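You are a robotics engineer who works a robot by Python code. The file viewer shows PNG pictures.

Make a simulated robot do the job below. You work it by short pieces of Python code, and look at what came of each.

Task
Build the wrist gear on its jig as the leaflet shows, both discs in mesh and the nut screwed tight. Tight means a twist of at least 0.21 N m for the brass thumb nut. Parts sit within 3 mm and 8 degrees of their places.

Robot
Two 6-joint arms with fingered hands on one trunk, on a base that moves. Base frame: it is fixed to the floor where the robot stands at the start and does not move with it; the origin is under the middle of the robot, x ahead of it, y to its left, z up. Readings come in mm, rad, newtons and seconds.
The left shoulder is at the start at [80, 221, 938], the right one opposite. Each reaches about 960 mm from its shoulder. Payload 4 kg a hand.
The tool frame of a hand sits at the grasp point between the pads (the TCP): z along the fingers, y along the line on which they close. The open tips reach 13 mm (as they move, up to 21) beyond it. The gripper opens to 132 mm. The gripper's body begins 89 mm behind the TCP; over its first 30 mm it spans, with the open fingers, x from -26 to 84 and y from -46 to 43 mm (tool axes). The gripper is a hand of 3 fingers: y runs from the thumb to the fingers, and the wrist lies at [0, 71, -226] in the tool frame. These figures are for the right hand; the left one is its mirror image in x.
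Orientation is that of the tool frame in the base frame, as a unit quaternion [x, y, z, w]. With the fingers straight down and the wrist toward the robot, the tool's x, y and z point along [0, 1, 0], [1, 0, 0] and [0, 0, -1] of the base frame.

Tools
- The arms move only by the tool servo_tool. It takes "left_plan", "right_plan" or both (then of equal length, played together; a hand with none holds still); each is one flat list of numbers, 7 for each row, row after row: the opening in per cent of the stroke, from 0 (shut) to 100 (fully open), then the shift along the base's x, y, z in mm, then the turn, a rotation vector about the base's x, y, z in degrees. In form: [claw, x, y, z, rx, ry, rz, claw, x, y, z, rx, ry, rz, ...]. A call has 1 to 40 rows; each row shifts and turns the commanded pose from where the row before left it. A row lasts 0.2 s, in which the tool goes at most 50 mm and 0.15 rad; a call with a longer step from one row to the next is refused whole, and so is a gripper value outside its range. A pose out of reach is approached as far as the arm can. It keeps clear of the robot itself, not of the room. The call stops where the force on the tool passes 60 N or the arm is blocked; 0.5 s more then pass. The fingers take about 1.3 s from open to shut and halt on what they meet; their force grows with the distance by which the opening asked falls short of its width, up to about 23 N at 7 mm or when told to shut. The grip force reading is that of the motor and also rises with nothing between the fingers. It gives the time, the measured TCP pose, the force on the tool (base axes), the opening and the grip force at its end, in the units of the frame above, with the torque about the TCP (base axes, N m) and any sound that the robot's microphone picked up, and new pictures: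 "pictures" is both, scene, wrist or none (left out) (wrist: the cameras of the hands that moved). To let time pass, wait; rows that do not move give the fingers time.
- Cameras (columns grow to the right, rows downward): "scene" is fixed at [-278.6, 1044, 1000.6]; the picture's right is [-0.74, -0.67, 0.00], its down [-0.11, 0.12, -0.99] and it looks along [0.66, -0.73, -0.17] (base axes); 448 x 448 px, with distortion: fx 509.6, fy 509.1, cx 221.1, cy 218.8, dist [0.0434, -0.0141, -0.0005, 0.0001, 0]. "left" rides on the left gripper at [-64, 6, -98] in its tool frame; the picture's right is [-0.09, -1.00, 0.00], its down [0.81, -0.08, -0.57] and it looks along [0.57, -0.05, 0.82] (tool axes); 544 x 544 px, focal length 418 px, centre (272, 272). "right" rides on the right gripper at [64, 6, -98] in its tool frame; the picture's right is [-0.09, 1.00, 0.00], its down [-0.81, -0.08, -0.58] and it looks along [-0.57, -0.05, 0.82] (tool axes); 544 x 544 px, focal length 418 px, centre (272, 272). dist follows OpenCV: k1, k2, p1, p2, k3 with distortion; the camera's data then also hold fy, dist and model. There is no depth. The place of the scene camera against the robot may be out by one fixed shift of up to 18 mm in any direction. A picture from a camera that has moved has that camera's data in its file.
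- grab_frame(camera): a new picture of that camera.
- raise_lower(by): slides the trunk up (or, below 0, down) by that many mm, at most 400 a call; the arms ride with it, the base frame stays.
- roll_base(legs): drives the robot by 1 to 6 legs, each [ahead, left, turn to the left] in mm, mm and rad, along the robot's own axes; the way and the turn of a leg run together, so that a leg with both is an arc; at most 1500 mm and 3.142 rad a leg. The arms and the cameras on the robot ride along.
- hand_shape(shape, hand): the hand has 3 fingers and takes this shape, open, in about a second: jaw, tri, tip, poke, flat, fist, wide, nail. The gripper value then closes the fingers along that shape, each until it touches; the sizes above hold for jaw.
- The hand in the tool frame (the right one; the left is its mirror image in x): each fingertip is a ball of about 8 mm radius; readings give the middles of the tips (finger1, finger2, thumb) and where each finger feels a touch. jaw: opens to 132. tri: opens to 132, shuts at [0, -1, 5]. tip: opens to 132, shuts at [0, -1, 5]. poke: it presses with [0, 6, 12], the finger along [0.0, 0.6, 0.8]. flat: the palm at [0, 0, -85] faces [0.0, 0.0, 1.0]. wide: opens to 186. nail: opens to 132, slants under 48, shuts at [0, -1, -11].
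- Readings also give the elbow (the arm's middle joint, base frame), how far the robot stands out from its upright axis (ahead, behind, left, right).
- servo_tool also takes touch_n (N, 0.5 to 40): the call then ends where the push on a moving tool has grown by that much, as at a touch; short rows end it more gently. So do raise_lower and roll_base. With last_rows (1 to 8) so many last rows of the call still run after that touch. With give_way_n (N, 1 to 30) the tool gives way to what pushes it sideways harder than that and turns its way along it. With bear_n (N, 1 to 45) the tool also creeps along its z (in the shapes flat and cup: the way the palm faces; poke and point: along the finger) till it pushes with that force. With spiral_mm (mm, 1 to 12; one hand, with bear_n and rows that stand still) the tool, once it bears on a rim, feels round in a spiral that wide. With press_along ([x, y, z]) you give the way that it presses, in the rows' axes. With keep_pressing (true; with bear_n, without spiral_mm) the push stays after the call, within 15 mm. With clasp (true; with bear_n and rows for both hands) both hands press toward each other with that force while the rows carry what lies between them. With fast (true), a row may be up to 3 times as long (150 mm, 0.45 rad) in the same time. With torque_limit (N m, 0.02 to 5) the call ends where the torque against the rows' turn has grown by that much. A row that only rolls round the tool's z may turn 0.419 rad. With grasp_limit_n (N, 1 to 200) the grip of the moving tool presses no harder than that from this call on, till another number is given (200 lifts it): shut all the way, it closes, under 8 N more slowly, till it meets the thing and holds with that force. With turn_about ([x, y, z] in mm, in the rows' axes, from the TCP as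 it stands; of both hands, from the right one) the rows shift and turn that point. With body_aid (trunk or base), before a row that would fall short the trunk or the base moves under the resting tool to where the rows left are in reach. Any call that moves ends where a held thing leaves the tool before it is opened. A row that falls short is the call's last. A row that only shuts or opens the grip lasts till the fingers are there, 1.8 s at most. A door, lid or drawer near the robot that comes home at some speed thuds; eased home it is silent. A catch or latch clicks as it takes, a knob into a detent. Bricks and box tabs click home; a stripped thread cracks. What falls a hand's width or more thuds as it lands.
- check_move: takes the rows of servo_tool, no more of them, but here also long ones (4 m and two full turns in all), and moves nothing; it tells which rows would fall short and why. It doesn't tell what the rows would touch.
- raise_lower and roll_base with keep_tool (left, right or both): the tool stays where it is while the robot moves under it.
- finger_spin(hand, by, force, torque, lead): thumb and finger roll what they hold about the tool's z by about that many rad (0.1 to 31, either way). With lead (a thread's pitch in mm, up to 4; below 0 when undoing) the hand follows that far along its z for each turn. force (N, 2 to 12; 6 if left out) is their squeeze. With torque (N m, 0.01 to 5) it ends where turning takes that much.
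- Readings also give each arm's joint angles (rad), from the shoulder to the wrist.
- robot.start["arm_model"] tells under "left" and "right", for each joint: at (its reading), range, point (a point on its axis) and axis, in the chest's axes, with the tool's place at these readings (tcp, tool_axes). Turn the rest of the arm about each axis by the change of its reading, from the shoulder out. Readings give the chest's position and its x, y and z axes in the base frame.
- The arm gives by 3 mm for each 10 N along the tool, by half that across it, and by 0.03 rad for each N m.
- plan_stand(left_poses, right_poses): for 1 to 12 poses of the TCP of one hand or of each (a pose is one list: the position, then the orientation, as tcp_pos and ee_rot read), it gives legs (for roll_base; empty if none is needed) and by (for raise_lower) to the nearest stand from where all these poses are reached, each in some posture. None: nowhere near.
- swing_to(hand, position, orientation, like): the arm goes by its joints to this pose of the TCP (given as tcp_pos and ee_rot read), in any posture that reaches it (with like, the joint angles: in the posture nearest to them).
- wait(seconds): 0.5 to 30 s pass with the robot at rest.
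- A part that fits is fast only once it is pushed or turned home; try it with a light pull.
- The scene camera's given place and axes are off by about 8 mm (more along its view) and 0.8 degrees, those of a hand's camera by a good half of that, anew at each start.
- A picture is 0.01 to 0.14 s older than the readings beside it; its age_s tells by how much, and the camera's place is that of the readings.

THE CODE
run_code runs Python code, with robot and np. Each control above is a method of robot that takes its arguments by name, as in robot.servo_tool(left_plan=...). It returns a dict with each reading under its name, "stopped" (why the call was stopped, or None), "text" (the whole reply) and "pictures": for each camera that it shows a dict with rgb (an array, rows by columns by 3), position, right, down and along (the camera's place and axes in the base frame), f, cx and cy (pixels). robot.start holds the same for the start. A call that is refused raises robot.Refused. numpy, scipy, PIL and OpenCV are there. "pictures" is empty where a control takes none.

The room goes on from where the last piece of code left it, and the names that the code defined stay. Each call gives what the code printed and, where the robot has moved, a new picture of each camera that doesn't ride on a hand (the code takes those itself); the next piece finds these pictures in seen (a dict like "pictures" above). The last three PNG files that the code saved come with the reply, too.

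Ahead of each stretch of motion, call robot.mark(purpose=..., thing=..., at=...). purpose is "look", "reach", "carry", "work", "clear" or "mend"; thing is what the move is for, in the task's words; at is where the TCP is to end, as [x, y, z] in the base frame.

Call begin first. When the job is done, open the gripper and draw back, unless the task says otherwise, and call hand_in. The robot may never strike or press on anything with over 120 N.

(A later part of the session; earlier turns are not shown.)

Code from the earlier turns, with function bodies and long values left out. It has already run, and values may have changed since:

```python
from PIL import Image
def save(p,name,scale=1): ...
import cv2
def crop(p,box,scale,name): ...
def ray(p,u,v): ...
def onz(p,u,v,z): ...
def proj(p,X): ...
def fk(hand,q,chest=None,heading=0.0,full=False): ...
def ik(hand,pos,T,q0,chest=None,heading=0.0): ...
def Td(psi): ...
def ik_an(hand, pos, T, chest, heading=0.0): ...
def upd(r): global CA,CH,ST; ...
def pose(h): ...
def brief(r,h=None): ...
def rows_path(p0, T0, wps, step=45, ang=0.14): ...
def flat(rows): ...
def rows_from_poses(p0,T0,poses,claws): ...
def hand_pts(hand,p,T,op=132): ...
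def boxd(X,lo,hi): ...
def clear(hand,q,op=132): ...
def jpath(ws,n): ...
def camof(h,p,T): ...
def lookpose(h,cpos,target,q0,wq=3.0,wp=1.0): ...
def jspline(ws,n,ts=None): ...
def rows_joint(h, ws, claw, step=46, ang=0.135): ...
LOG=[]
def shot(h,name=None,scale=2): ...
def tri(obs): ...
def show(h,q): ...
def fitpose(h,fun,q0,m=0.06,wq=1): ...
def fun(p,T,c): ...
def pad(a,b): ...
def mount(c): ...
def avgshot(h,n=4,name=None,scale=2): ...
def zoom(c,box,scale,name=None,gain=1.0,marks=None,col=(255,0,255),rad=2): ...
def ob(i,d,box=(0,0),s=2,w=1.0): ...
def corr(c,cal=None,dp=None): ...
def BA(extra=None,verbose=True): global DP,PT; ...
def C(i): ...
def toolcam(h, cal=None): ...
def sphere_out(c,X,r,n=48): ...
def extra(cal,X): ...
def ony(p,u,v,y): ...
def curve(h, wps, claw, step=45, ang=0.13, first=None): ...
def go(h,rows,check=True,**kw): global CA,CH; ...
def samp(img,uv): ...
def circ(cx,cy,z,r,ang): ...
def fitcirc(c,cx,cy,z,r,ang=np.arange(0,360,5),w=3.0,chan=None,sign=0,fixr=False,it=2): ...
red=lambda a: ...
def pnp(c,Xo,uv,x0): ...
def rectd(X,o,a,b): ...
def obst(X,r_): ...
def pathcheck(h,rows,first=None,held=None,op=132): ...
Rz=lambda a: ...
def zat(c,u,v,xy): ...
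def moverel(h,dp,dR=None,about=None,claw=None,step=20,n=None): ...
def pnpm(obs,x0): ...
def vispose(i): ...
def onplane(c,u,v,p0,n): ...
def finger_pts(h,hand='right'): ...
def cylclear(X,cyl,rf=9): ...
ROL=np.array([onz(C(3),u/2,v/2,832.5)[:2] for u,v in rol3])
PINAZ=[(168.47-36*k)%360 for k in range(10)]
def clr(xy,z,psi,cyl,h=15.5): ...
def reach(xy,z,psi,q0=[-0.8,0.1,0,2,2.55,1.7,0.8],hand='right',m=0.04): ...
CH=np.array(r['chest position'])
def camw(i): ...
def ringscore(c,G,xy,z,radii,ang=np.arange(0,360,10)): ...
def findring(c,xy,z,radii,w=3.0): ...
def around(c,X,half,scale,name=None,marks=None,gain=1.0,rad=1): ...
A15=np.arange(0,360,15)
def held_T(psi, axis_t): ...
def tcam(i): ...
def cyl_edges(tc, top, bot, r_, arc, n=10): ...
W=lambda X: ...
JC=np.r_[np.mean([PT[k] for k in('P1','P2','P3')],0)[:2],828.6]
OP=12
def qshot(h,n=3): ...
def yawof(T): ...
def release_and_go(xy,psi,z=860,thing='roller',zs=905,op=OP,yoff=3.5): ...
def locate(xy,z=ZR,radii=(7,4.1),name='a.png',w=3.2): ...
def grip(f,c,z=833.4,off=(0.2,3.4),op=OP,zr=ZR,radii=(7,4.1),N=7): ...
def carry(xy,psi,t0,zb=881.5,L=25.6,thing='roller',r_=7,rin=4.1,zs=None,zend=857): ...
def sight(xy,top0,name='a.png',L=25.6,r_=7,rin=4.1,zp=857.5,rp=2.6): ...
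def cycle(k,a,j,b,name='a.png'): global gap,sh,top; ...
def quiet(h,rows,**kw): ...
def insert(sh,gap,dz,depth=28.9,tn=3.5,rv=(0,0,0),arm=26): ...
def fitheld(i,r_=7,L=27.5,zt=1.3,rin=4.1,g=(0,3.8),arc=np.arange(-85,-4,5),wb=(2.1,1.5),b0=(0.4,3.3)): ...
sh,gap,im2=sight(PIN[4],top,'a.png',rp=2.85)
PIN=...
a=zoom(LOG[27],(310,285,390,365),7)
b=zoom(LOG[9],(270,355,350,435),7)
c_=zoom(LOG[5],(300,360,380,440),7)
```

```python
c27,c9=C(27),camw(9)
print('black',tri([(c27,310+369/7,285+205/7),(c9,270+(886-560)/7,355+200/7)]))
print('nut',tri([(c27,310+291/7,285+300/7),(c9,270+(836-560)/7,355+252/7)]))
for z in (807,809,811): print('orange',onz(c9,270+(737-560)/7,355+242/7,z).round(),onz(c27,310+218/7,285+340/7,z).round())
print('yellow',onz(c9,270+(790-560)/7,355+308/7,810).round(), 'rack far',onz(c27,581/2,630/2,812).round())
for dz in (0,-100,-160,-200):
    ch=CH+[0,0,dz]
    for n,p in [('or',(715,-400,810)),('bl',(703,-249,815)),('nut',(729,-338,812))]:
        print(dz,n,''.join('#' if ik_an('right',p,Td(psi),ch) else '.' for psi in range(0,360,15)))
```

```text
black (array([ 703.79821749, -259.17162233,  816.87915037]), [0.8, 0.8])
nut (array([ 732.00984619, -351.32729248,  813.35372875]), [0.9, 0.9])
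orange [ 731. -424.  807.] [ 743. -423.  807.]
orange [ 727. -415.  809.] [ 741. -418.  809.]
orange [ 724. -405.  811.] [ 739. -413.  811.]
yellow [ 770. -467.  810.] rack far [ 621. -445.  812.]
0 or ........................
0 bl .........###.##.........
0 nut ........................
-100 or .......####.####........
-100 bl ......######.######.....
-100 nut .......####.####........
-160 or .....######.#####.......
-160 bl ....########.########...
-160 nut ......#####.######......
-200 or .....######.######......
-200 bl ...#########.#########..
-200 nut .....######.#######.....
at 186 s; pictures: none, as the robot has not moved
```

```python
p,T=pose('right')
robot.mark(purpose='clear',thing='roller',at=[float(p[0]),float(p[1]),905])
quiet('right',[[OP,0,0,0,0,0,0]],check=False)
rows=curve('right',[(p+[0,0,40],T),((400,90,950),Td(138)),((570,-150,1050),Td(145)),((733,-418,1075),Td(150))],lambda s:OP if s<0.3 else 35,step=42)
robot.mark(purpose='reach',thing='orange cam',at=[735,-420,812])
r=go('right',rows)
r=upd(robot.raise_lower(by=-140));brief(r);CH=np.array(r['chest position']); CA=np.array(r['chest axes']).T
avgshot('right',name='a.png');avgshot('left',name='b.png');
```

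```text
right hand would fall short: row 18 (row 18: joint 4 at its end (1 is at the shoulder); short by 43.0 mm and 0.035 rad; another posture of the arm reaches the last pose; with body_aid the robot looks for a place from which the rows are in reach)
right fingertips at the last pose, as now bent (base frame): [[712.0, -422.0, 1070.0], [724.0, -401.0, 1070.0], [747.0, -428.0, 1071.0]]
Traceback (most recent call last):
  File "code81", line 7, in <module>
    r=go('right',rows)
  File "code27", line 18, in go
    if not c.startswith('every'): print(c); raise RuntimeError('not in reach')
                                            ^^^^^^^^^^^^^^^^^^^^^^^^^^^^^^^^^^
RuntimeError: not in reach
at 187 s; pictures: scene
```

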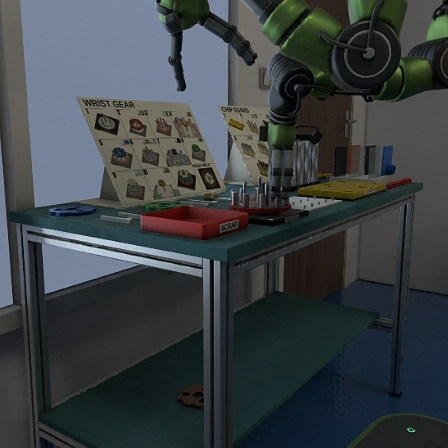

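```python
CH0=CH.copy();CH=CH0+[0,0,-140]
for z in (812,935): print(z,[ps for ps in range(60,170,5) if reach((735,-420),z,ps,[0.3,0.7,0,1,2.5,1.2,1])])
for n,xy,z in [('jig',JC[:2],835),('jig',JC[:2],905)]: print(n,z,[ps for ps in range(60,230,5) if reach(xy,z,ps)])
CH=CH0
for ps in (100,110,120,130,140,190,200,220):
    print(ps,obst(*hand_pts('right',np.array([735,-420,812.]),Td(ps),40)),obst(*hand_pts('right',np.array([735,-420,880.]),Td(ps),40)))
```

```text
812 [100, 105, 110, 115, 120, 125, 130, 135, 140]
935 [65, 70, 75, 80, 85, 90, 95, 100, 105, 110, 115, 120, 125, 130, 135]
jig 835 [135, 140, 145, 150, 155, 160, 165, 170, 175, 180, 185, 190, 195, 200, 205]
jig 905 [145, 150, 155, 160, 165, 170, 175, 180, 185, 190, 195, 200]
100 {'leaf': 227, 'chip': 22, 'rack': -17} {'leaf': 247, 'chip': 53, 'rack': -1}
110 {'leaf': 235, 'chip': 26, 'rack': -16} {'leaf': 255, 'chip': 56, 'rack': -1}
120 {'leaf': 244, 'chip': 21, 'rack': -8} {'leaf': 264, 'chip': 52, 'rack': 3}
130 {'leaf': 253, 'chip': 16, 'rack': 3} {'leaf': 262, 'chip': 48, 'rack': 11}
140 {'leaf': 248, 'chip': 13, 'rack': 15} {'leaf': 258, 'chip': 45, 'rack': 17}
190 {'leaf': 248, 'chip': 4, 'rack': 5} {'leaf': 263, 'chip': 37, 'rack': 5}
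200 {'leaf': 254, 'chip': 5, 'rack': 6} {'leaf': 269, 'chip': 38, 'rack': 6}
220 {'leaf': 269, 'chip': 9, 'rack': 14} {'leaf': 278, 'chip': 41, 'rack': 14}
at 187 s; pictures: none, as the robot has not moved
```

```python
p,T=pose('right')
rows=curve('right',[(p+[0,0,40],T),((400,90,950),Td(135)),((570,-150,1050),Td(134)),((728,-415,1100),Td(133))],lambda s:OP if s<0.3 else 35,step=42)
r=go('right',rows)
r=upd(robot.raise_lower(by=-140));brief(r);CH=np.array(r['chest position']); CA=np.array(r['chest axes']).T
avgshot('right',name='a.png');avgshot('left',name='b.png');
```

```text
t 191.4 stopped None
  right pos [ 727.3 -414.7 1100.5] yaw 133.2 z [-0.     0.006 -1.   ] F [0.4, 0.4, 0.7] M [0.0, 0.0, 0.03] open 46.0 gf 0.0 q [0.24 0.75 0.   1.23 2.78 1.38 0.54]
t 193.8 stopped None
  left pos [390.6 320.6 957.2] yaw 195.9 z [-0.117 -0.547 -0.829] F [-0.2, 0.3, 0.9] M [0.02, -0.03, 0.0] open 131.6 gf 0.1 q [ 0.65  0.06  0.    2.25  0.58 -1.96 -2.94]
  right pos [ 727.  -415.2  961.4] yaw 133.2 z [-0.     0.006 -1.   ] F [-0.9, -0.3, 1.0] M [-0.01, -0.01, -0.01] open 46.0 gf 0.0 q [0.24 0.75 0.   1.23 2.78 1.38 0.54]
shot 73 right [ 676.6 -457.4 1058.9] [ 0.45  0.36 -0.82]
shot 74 left [ 371.8  424.2 1011.3] [ 0.17 -0.89 -0.42]
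at 194 s; pictures: scene, a.png, b.png
```

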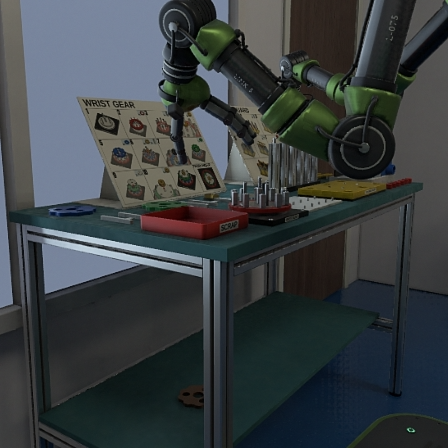

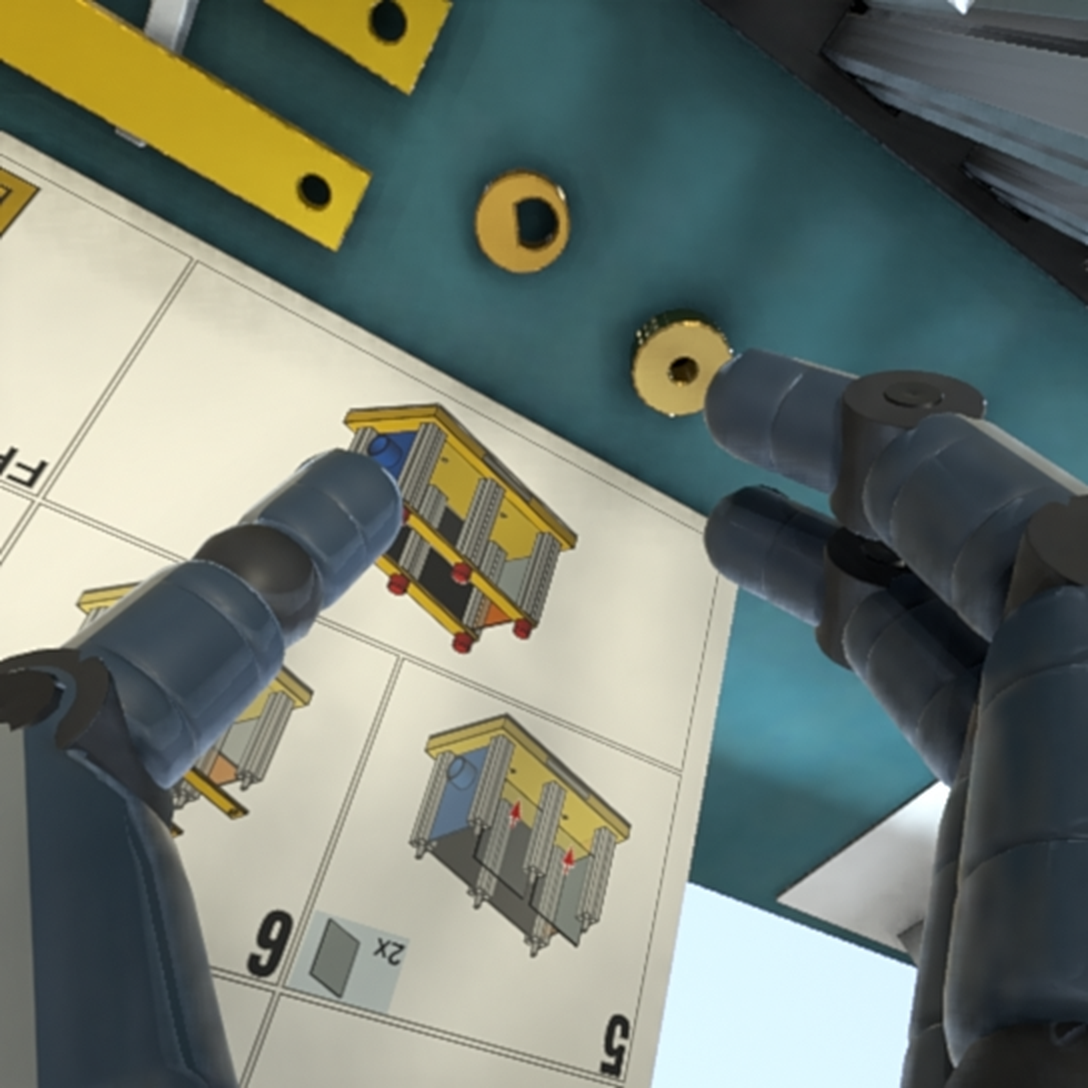

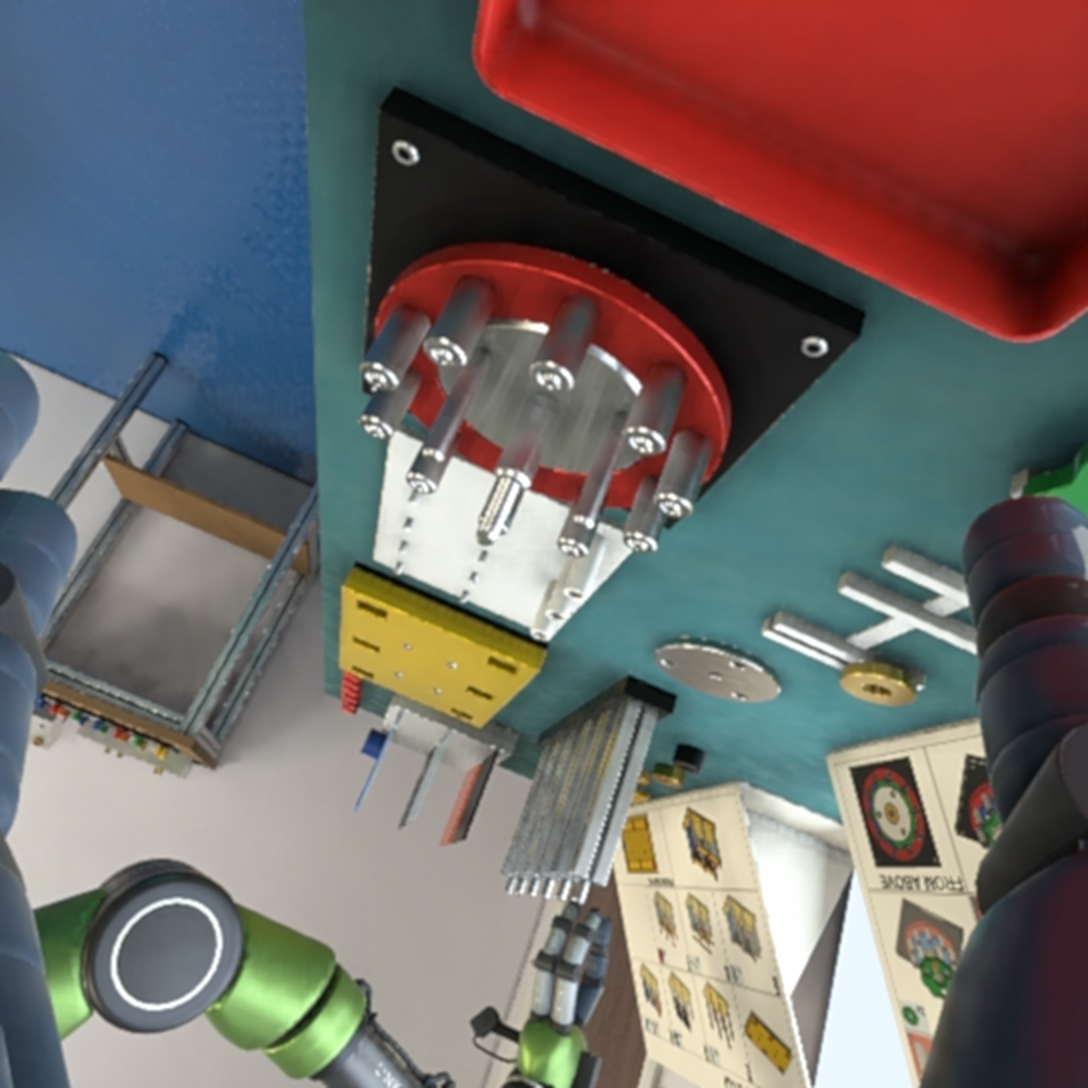

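```python
def topview(c,xy,z,half,ppm,gain=1.0):
    # picture rectified onto a level plane: x up, y to the left
    n=int(2*half*ppm);g=(np.arange(n)+.5)/ppm-half;Y,X=np.meshgrid(-g,-g)
    P_=np.stack([X.ravel()+xy[0],Y.ravel()+xy[1],np.full(n*n,z*1.0)],1);uv=proj(c,P_).reshape(n,n,2)
    return np.clip(samp(c['rgb'],uv)*gain,0,255).astype(np.uint8)
def tv_mark(im,xy,half,ppm,X,col=(255,0,255),rad=1):
    for p in X: cv2.circle(im,(int(round((half-(p[1]-xy[1]))*ppm-.5)),int(round((half-(p[0]-xy[0]))*ppm-.5))),rad,col,-1)
    return im
def tv_xy(xy,half,ppm,u,v): return np.array([xy[0]+half-v/ppm,xy[1]+half-u/ppm])
c=camw(73);o=onz(c,261,111,809);print(o,'nut',onz(c,341,185,813.4))
print('orange',tri([(c,261,111),(c9,270+(737-560)/7,355+240/7)]),'nut',tri([(c,341,185),(c27,310+291/7,285+300/7)]))
yel=lambda a:a[...,0]-a[...,2]
f,e=fitcirc(c,o[0],o[1],809,14,w=4,chan=yel,it=3);print(f,e)
im=topview(c,f[:2],809,20,25);Image.fromarray(tv_mark(im,f[:2],20,25,circ(*f[:2],809,f[2],A15))).save('a.png')
print('rack base',[onz(c,u/2,v/2,812).round() for u,v in [(700,0),(1088,305)]],'post',onz(c,825/2,55/2,812).round(),onz(c,965/2,170/2,812).round(),'stud',onz(c,481,3,961).round())
print('board edge',[onz(c,u/2,v/2,803).round() for u,v in [(0,130),(705,520)]],'bars',[onz(c,u/2,v/2,812).round() for u,v in [(338,252),(371,178),(411,95)]])
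```

```text
[ 729.73281704 -422.89601934  809.        ] nut [ 733.63343184 -355.31909854  813.4       ]
orange (array([ 730.08348999, -422.62616223,  806.82852489]), [0.1, 0.1]) nut (array([ 733.38195203, -354.92771029,  811.8210238 ]), [0.6, 0.6])
[ 730.1558307  -422.4017175    14.09896797] 0.19424348551066295
rack base [array([ 658., -421.,  812.]), array([ 641., -270.,  812.])] post [ 647. -386.  812.] [ 641. -333.  812.] stud [ 652. -421.  961.]
board edge [array([ 802., -554.,  803.]), array([ 775., -303.,  803.])] bars [array([ 770., -461.,  812.]), array([ 746., -464.,  812.]), array([ 721., -467.,  812.])]
at 194 s; pictures: a.png
```

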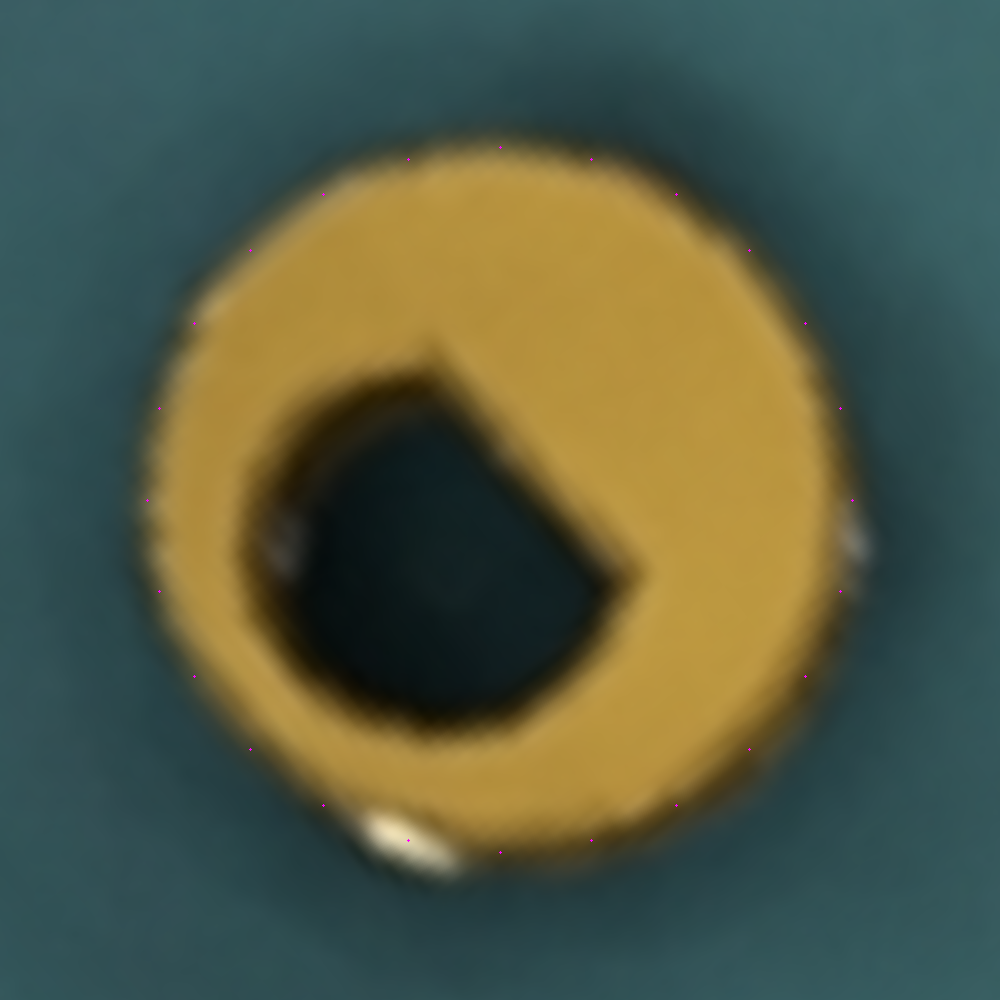

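```python
r=upd(robot.hand_shape(shape='nail',hand='right'));print(r['right_opening'],r['right_fingertips'])
CO=np.array([730.1,-422.5])
rows=curve('right',[(np.r_[CO,880],Td(135)),(np.r_[CO,835],Td(136))],29,step=18)
r=go('right',rows+[[29,0,0,0,0,0,0]]);print(r['right_fingertips'])
avgshot('right',name='a.png');avgshot('left');zoom(LOG[-1],(240,330,400,500),6,'b.png');
```

```text
131.3 [[11.6, 72.0, 5.8], [-11.7, 71.9, 6.0], [-0.3, -73.6, 4.7]]
t 197.0 stopped None
  right pos [ 729.9 -424.4  833.3] yaw 135.8 z [-0.005 -0.004 -1.   ] F [0.6, -1.5, 0.3] M [-0.02, 0.01, -0.01] open 37.4 gf 0.0 q [0.25 0.71 0.   0.93 2.76 1.04 0.61]
[[11.7, 27.3, -11.0], [-12.8, 26.9, -11.4], [0.1, -28.0, -11.1]]
shot 75 right [ 681.8 -465.   933.2] [ 0.44  0.37 -0.82]
shot 76 left [ 371.9  424.3 1010.8] [ 0.17 -0.89 -0.42]
at 197 s; pictures: scene, a.png, b.png
```

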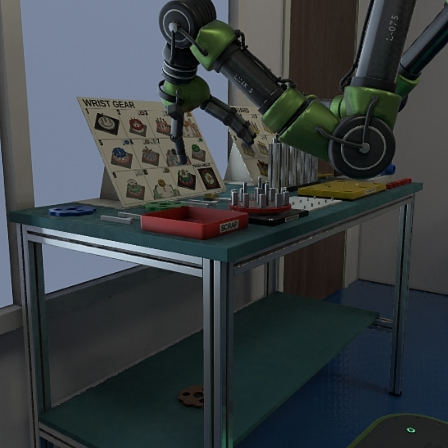

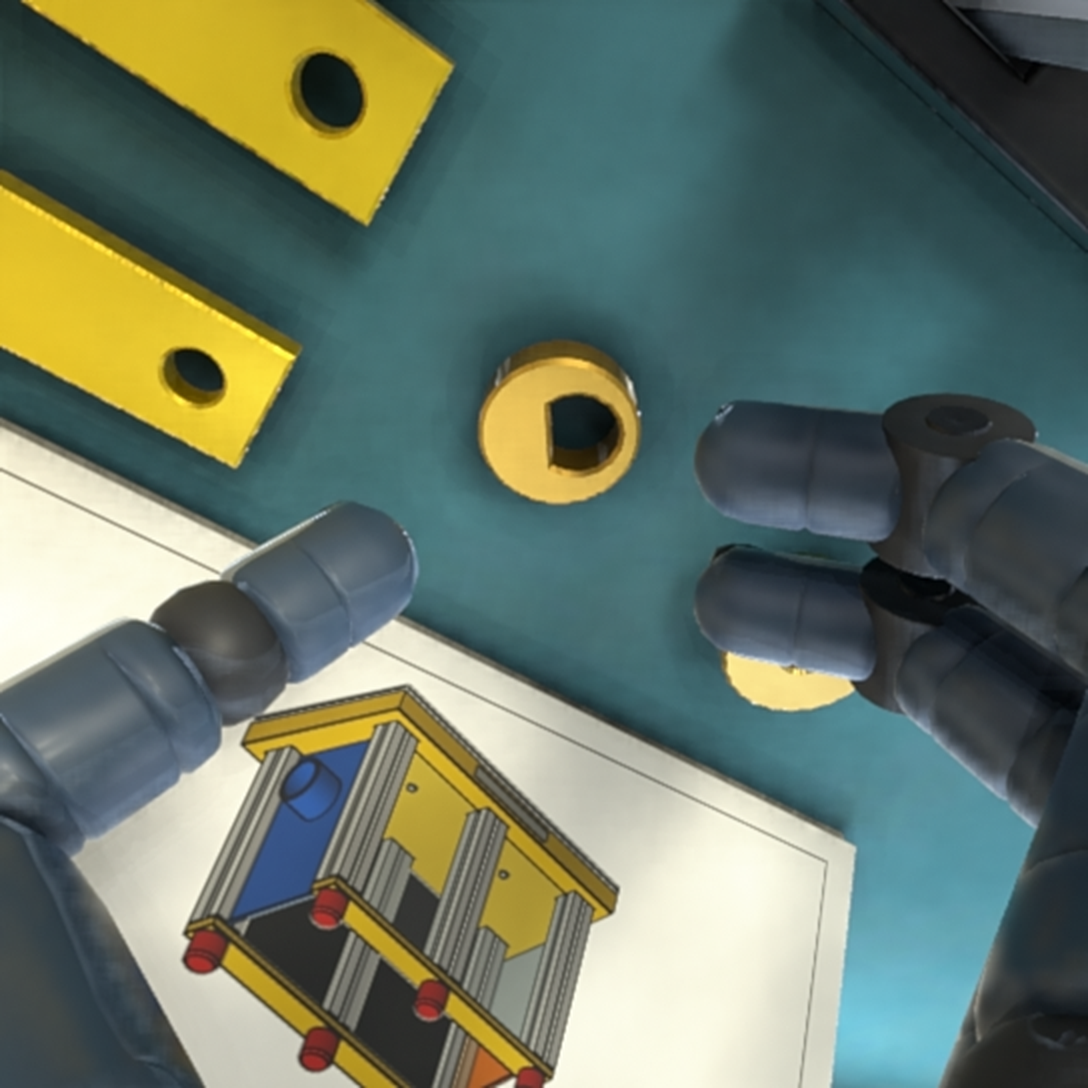

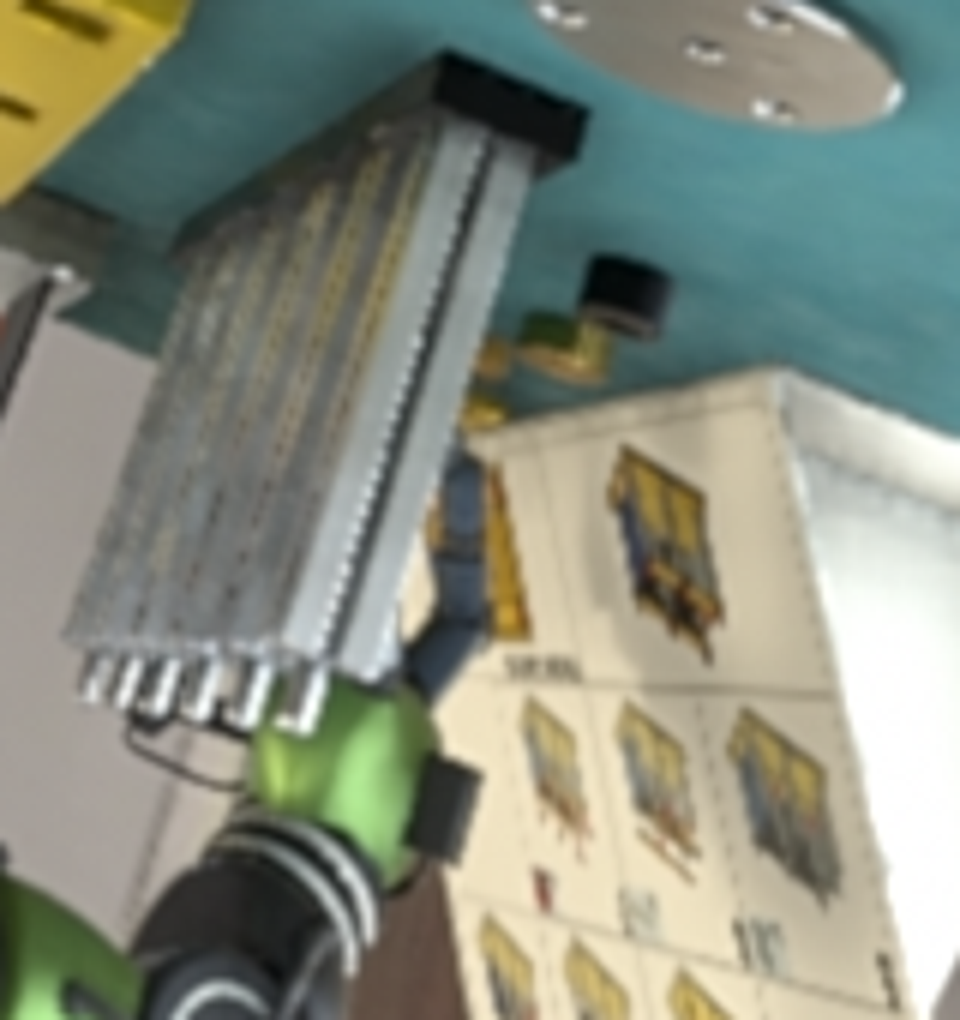

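```python
c=camw(75)
print('top z',tri([(c,279.5,215),(camw(73),261,111)]))
for z in (807.5,808.5):
    f,e=fitcirc(c,730,-422.5,z,14,ang=np.arange(-60,150,5),w=2,chan=yel,it=3);print(z,f,e)
print('bottom edge',fitcirc(c,f[0],f[1],801.4,14,ang=np.arange(190,265,5),w=1.5,chan=yel,it=1,fixr=True))
im=topview(c,f[:2],808.5,18,28);Image.fromarray(tv_mark(im,f[:2],18,28,circ(*f[:2],808.5,f[2],A15))).save('a.png')
for xy in [(540,120),(560,0),(600,0),(540,-100),(650,-150),(530,200),(560,100),(690,0)]:
    v=[ps for ps in range(60,230,5) if reach(xy,800,ps,m=0.03) and reach(xy,825,ps,m=0.03)];print(xy,v[0],v[-1],v[-1]-v[0],len(v))
```

```text
top z (array([ 729.8867945 , -422.630281  ,  807.78698061]), [0.1, 0.1])
807.5 [ 730.62291113 -421.70606235   14.00756011] 0.07497111248447474
808.5 [ 730.18603637 -422.08975126   13.94063129] 0.07657750795532436
bottom edge (array([ 729.87917125, -422.27222805,   13.99999687]), 0.0813126670978166)
(540, 120) 105 190 85 18
(560, 0) 100 180 80 17
(600, 0) 90 175 85 18
(540, -100) 100 170 70 15
(650, -150) 75 160 85 18
(530, 200) 105 200 95 20
(560, 100) 100 190 90 19
(690, 0) 110 175 65 14
at 197 s; pictures: a.png
```

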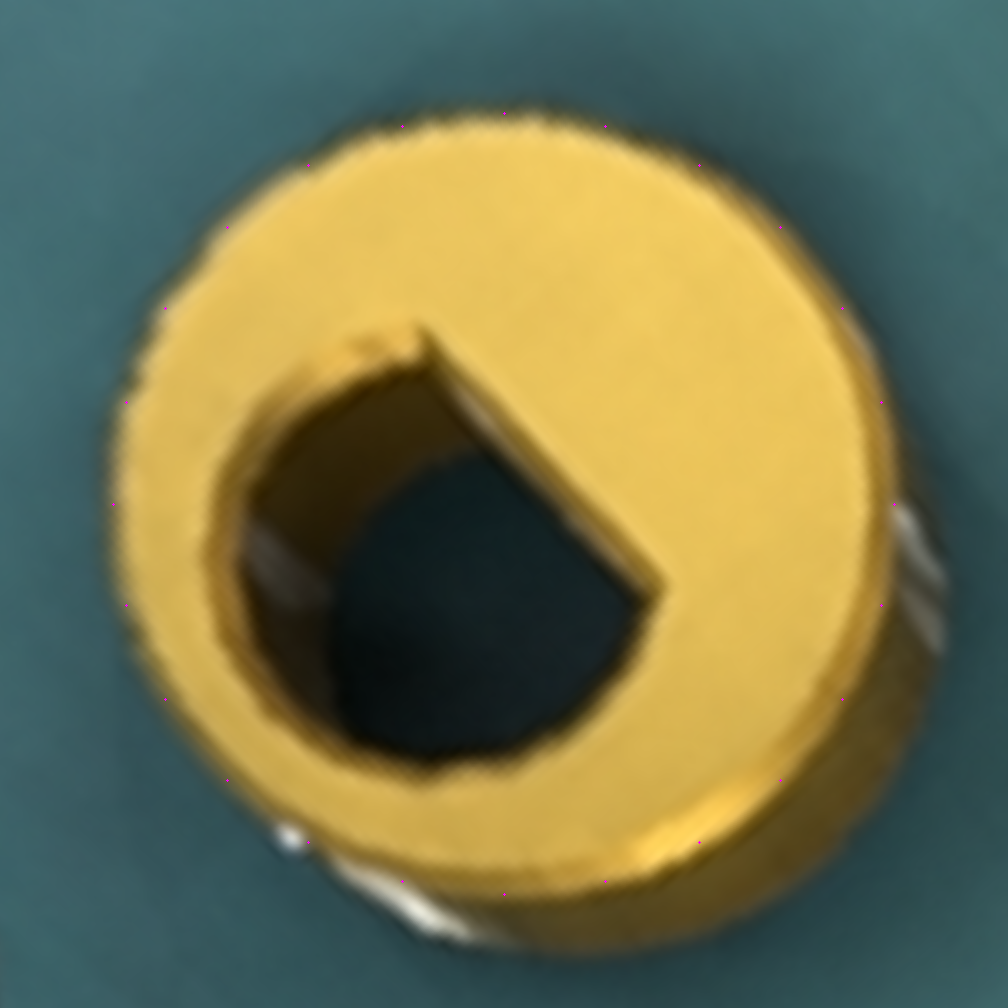

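```python
print('rail ends',[onz(C(12),u/2,v/2,808).round() for u,v in [(738,487),(768,550),(655,322),(672,355),(826,668),(902,820)]])
CO=np.array([729.9,-422.3]);T1=Td(140)
print(reach(CO,798,140,[0.3,0.7,0,1,2.7,1.2,0.6],m=0.02),reach(CO,830,140,[0.3,0.7,0,1,2.7,1.2,0.6],m=0.02))
robot.mark(purpose='reach',thing='orange cam',at=[730,-422,798])
d=np.r_[CO,804]-1.3*T1[:,1]-c['p'];dR=T1@c['Tm'].T
rows=moverel('right',[d[0],d[1],-12],dR,claw=29,n=1)+moverel('right',[0,0,d[2]+12],claw=29,n=2)
r=go('right',rows)
i=qshot('right');c=camw(i);f,e=fitcirc(c,*CO,809,14,ang=np.arange(-60,150,5),w=2.5,chan=yel,it=3);print(f,e,c['Tm'].T@(np.r_[f[:2],809]-c['p']))
save(LOG[i],'a.png',2)
```

```text
rail ends [array([576., 109., 808.]), array([573., 144., 808.]), array([585.,  31., 808.]), array([584.,  45., 808.]), array([564., 222., 808.]), array([549., 351., 808.])]
True True
t 198.7 stopped None
  right pos [ 731.  -423.2  803.6] yaw 140.0 z [ 0.001  0.003 -1.   ] F [0.3, -0.9, -0.2] M [-0.05, 0.02, 0.04] open 37.4 gf 0.1 q [0.26 0.7  0.   0.85 2.8  0.93 0.56]
[ 730.15903079 -422.78123698   13.72315691] 0.10321363697853947 [ 0.06554074  0.79041044 -4.46406098]
at 199 s; pictures: scene, a.png
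```

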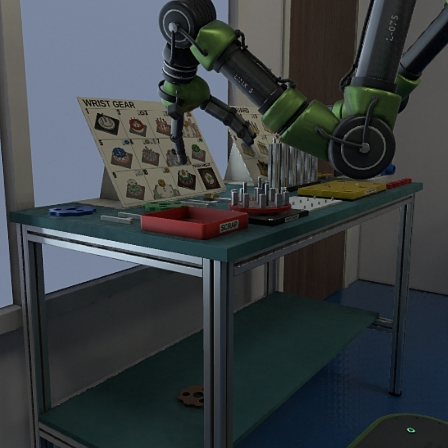

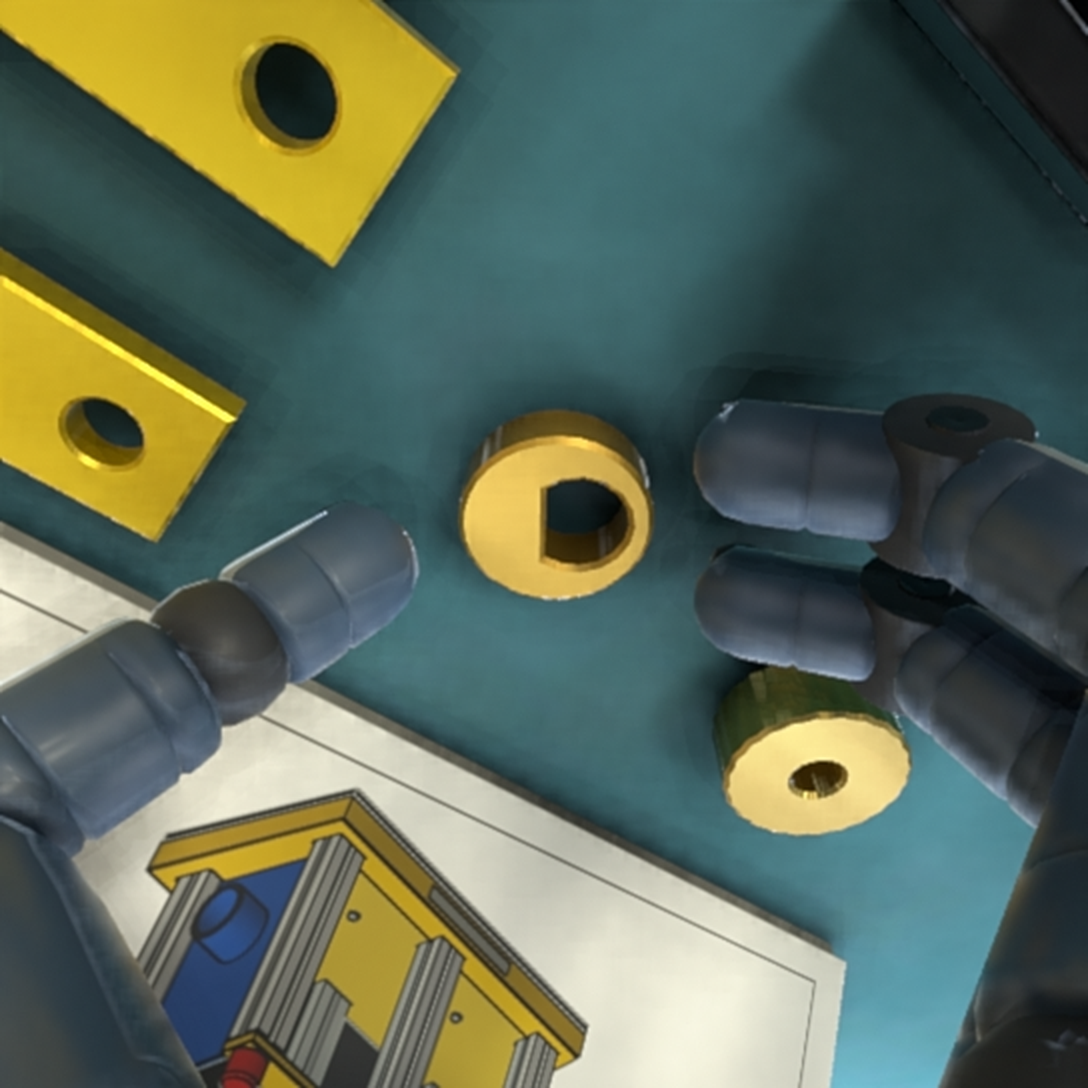

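```python
r=go('right',[[29,0,0,0,0,0,0]]*5,check=False,bear_n=3)
r=go('right',[[0,0,0,0,0,0,0]]*3,check=False,bear_n=3,grasp_limit_n=5);print(r['right_fingertips'])
robot.mark(purpose='carry',thing='orange cam',at=[540,180,798])
r=go('right',[[0,0,0,8,0,0,0]]*3,check=False);print(r['right_fingertips'])
i=qshot('right');save(LOG[i],'a.png',2)
```

```text
t 200.1 stopped None
  right pos [ 731.  -419.9  798.6] yaw 140.0 z [ 0.004  0.002 -1.   ] F [-0.1, -1.0, 0.2] M [0.01, -0.03, 0.04] open 37.4 gf 0.0 q [0.26 0.7  0.   0.83 2.79 0.92 0.57]
   ['left_mean force: [-0.02, -0.2, 0.15]', 'right_mean force: [0.02, 0.17, 0.15]']
t 202.3 stopped None
  right pos [ 729.7 -422.1  798.5] yaw 140.0 z [ 0.004  0.002 -1.   ] F [0.0, -0.5, 2.0] M [0.0, 0.02, 0.01] open 20.0 gf 4.6 q [0.26 0.71 0.   0.83 2.79 0.91 0.57]
   ['left_mean force: [-0.11, -0.15, 0.2]', 'right_mean force: [0.51, 0.05, 2.95]', 'right_touch: [[7.5, 13.0, -6.1], [-6.6, 10.9, -6.2], [0.4, -12.9, -9.2]]']
[[12.6, 19.2, -10.0], [-12.0, 16.5, -10.3], [0.2, -19.8, -12.5]]
t 203.5 stopped None
  right pos [ 729.5 -420.6  821.4] yaw 140.0 z [ 0.001  0.003 -1.   ] F [-0.7, -0.1, -0.5] M [0.01, 0.0, 0.01] open 20.0 gf 5.1 q [0.26 0.69 0.   0.92 2.81 0.99 0.54]
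   ['right_touch: [[7.5, 12.9, -6.9], [-6.9, 11.9, -5.7], [1.5, -12.2, -10.3]]']
[[12.6, 19.2, -10.0], [-12.4, 17.8, -10.8], [0.2, -19.8, -12.5]]
at 204 s; pictures: scene, a.png
```

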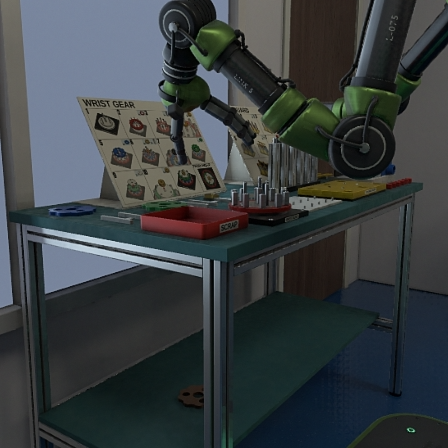

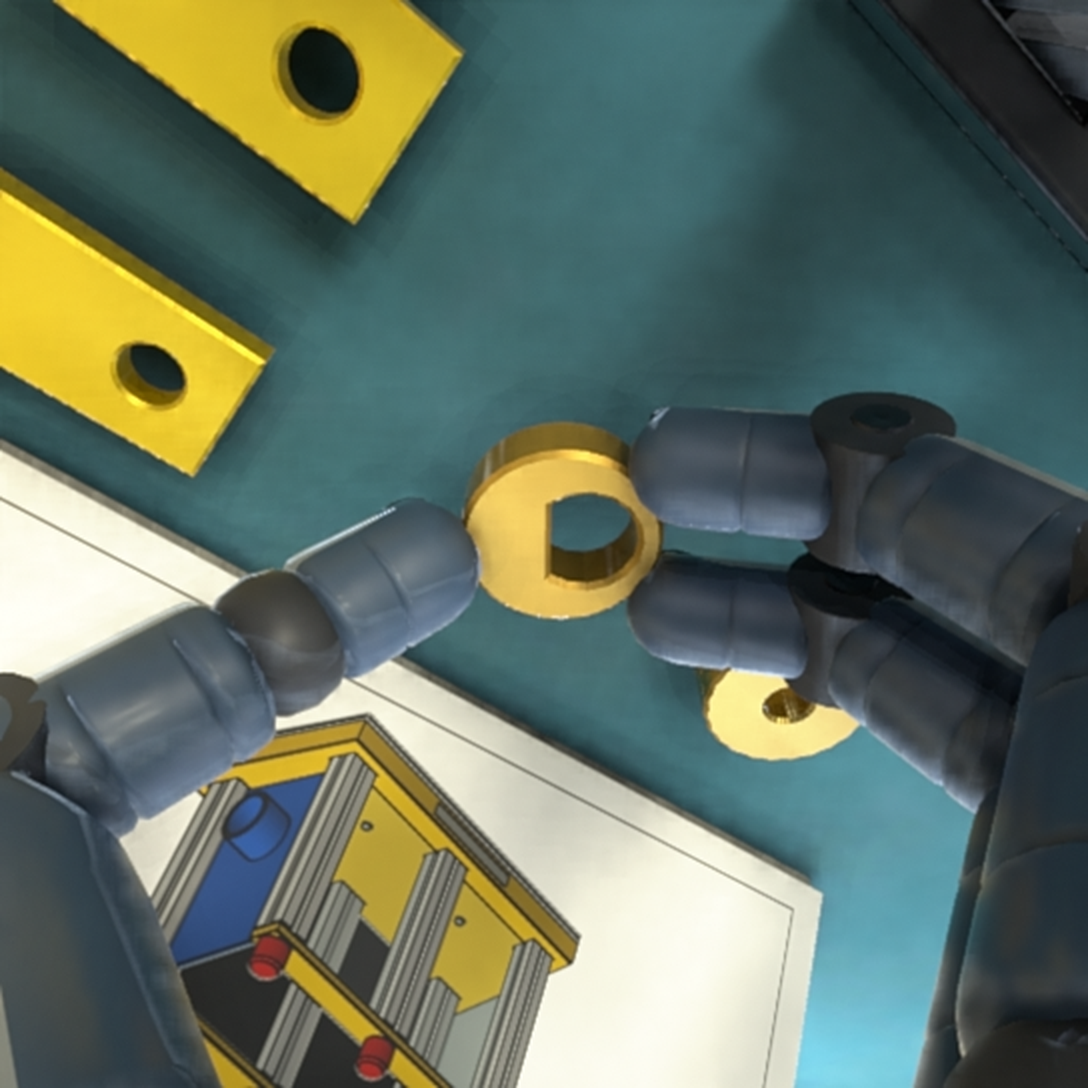

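```python
CH0=CH.copy()
for dz in (0,15,30):
    CH=CH0+[0,0,dz]
    v=[ps for ps in range(70,210,2) if reach((555,77),798,ps,m=0.025) and reach((555,77),812,ps,m=0.025)];w=[ps for ps in range(180,220,2) if reach(JC[:2],895,ps,m=0.025)]
    print(dz,v[0],v[-1],'jig',w[-1],'blue',''.join('#' if ik_an('left',(755,406,808),Td(psi),CH) else '.' for psi in range(120,280,10)))
CH=CH0
rows=curve('right',[((730,-421,880),Td(138)),((722,-330,915),Td(138)),((700,-150,915),Td(136)),((610,20,880),Td(118)),((555,77,822),Td(102))],0,step=34)
pathcheck('right',rows[:14],None,None,40);print(robot.check_move(right_plan=flat(rows))['text'])
tc=tcam(i)
for z in (-9.5,-10.5): print(z,fitcirc(tc,0,1.3,z,13.8,ang=np.arange(130,235,5),w=2,chan=yel,it=2),fitcirc(tc,0,1.3,z+7.3,14,ang=np.arange(-45,30,5),w=2,chan=yel,it=1,fixr=True))
```

```text
0 96 188 jig 204 blue ...#####.####...
15 90 190 jig 204 blue ....####.###....
30 82 190 jig 206 blue .....######.....
[ 730. -421.  855.] {'leaf': 256, 'chip': 37, 'rack': 11}
[ 730. -417.  888.] {'leaf': 258, 'chip': 54, 'rack': 14}
[ 727. -389.  904.] {'leaf': 235, 'chip': 61, 'rack': 19}
[ 724. -356.  912.] {'leaf': 207, 'chip': 64, 'rack': 25}
[ 721. -322.  915.] {'leaf': 179, 'chip': 65, 'rack': 26}
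[ 718. -289.  915.] {'leaf': 152, 'chip': 64, 'rack': 26}
[ 715. -256.  915.] {'leaf': 128, 'chip': 65, 'rack': 27}
[ 711. -222.  915.] {'leaf': 108, 'chip': 78, 'rack': 27}
[ 707. -189.  915.] {'leaf': 95, 'chip': 100, 'rack': 27}
[ 701. -157.  915.] {'leaf': 86, 'chip': 126, 'rack': 26}
[ 693. -124.  914.] {'leaf': 73, 'chip': 157, 'rack': 32}
[680. -93. 911.] {'leaf': 75, 'chip': 188, 'rack': 30}
[665. -62. 905.] {'leaf': 84, 'chip': 220, 'rack': 44}
[648. -34. 899.] {'leaf': 94, 'chip': 251, 'rack': 68}
every row is in reach
right fingertips at the last pose, as now bent (base frame): [[540.0, 92.0, 832.0], [564.0, 96.0, 833.0], [560.0, 57.0, 834.0]]
-9.5 (array([-0.80379927,  1.25234943, 12.65534162]), 0.08504306763618885) (array([ 1.03279742,  1.66658238, 14.00000405]), 0.07167311274994415)
-10.5 (array([ 0.6501808 ,  1.33818823, 13.15984976]), 0.10480377537381713) (array([ 1.51792994,  1.68446738, 13.99999794]), 0.04320735718427127)
at 204 s; pictures: scene
```

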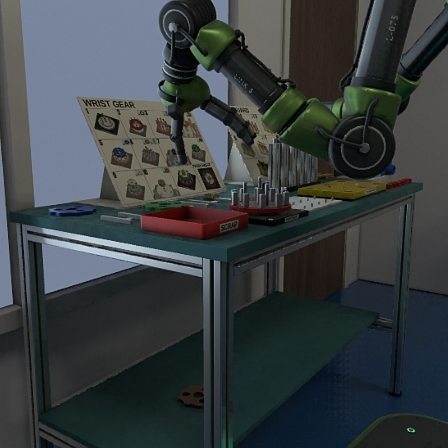

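```python
def flatdir(c,uv1,uv2,z):
    a=onz(c,*uv1,z);b=onz(c,*uv2,z);d=b-a;return np.degrees(np.arctan2(d[1],d[0]))
c=camw(i);zt=c['p'][2]+10.3
im=topview(c,c['p'][:2],zt,18,28);Image.fromarray(im).save('a.png')
print('flat normal',flatdir(c,(549.5/2,502/2),(548.5/2,577/2),zt)-90, 'yaw',yawof(c['Tm']))
r=upd(robot.raise_lower(by=15));CH=np.array(r['chest position']); CA=np.array(r['chest axes']).T
rows=curve('right',[((730,-421,880),Td(138)),((722,-330,912),Td(138)),((700,-150,912),Td(136)),((610,20,875),Td(116)),((556,77,820),Td(92))],0,step=34)
r=go('right',rows)
i=qshot('right');save(LOG[i],'b.png',2)
```

```text
flat normal -45.58189736144028 yaw 139.96915029664308
t 209.3 stopped None
  right pos [556.9  76.7 819.5] yaw 92.1 z [-0.002 -0.    -1.   ] F [0.0, -0.5, -0.2] M [0.01, 0.0, 0.01] open 19.9 gf 3.6 q [-0.66  0.64  0.    0.97  2.54  1.98  2.05]
   ['right_touch: [[7.2, 13.4, -7.2], [-6.9, 12.6, -5.9], [0.4, -12.8, -8.8]]']
at 209 s; pictures: scene, a.png, b.png
```

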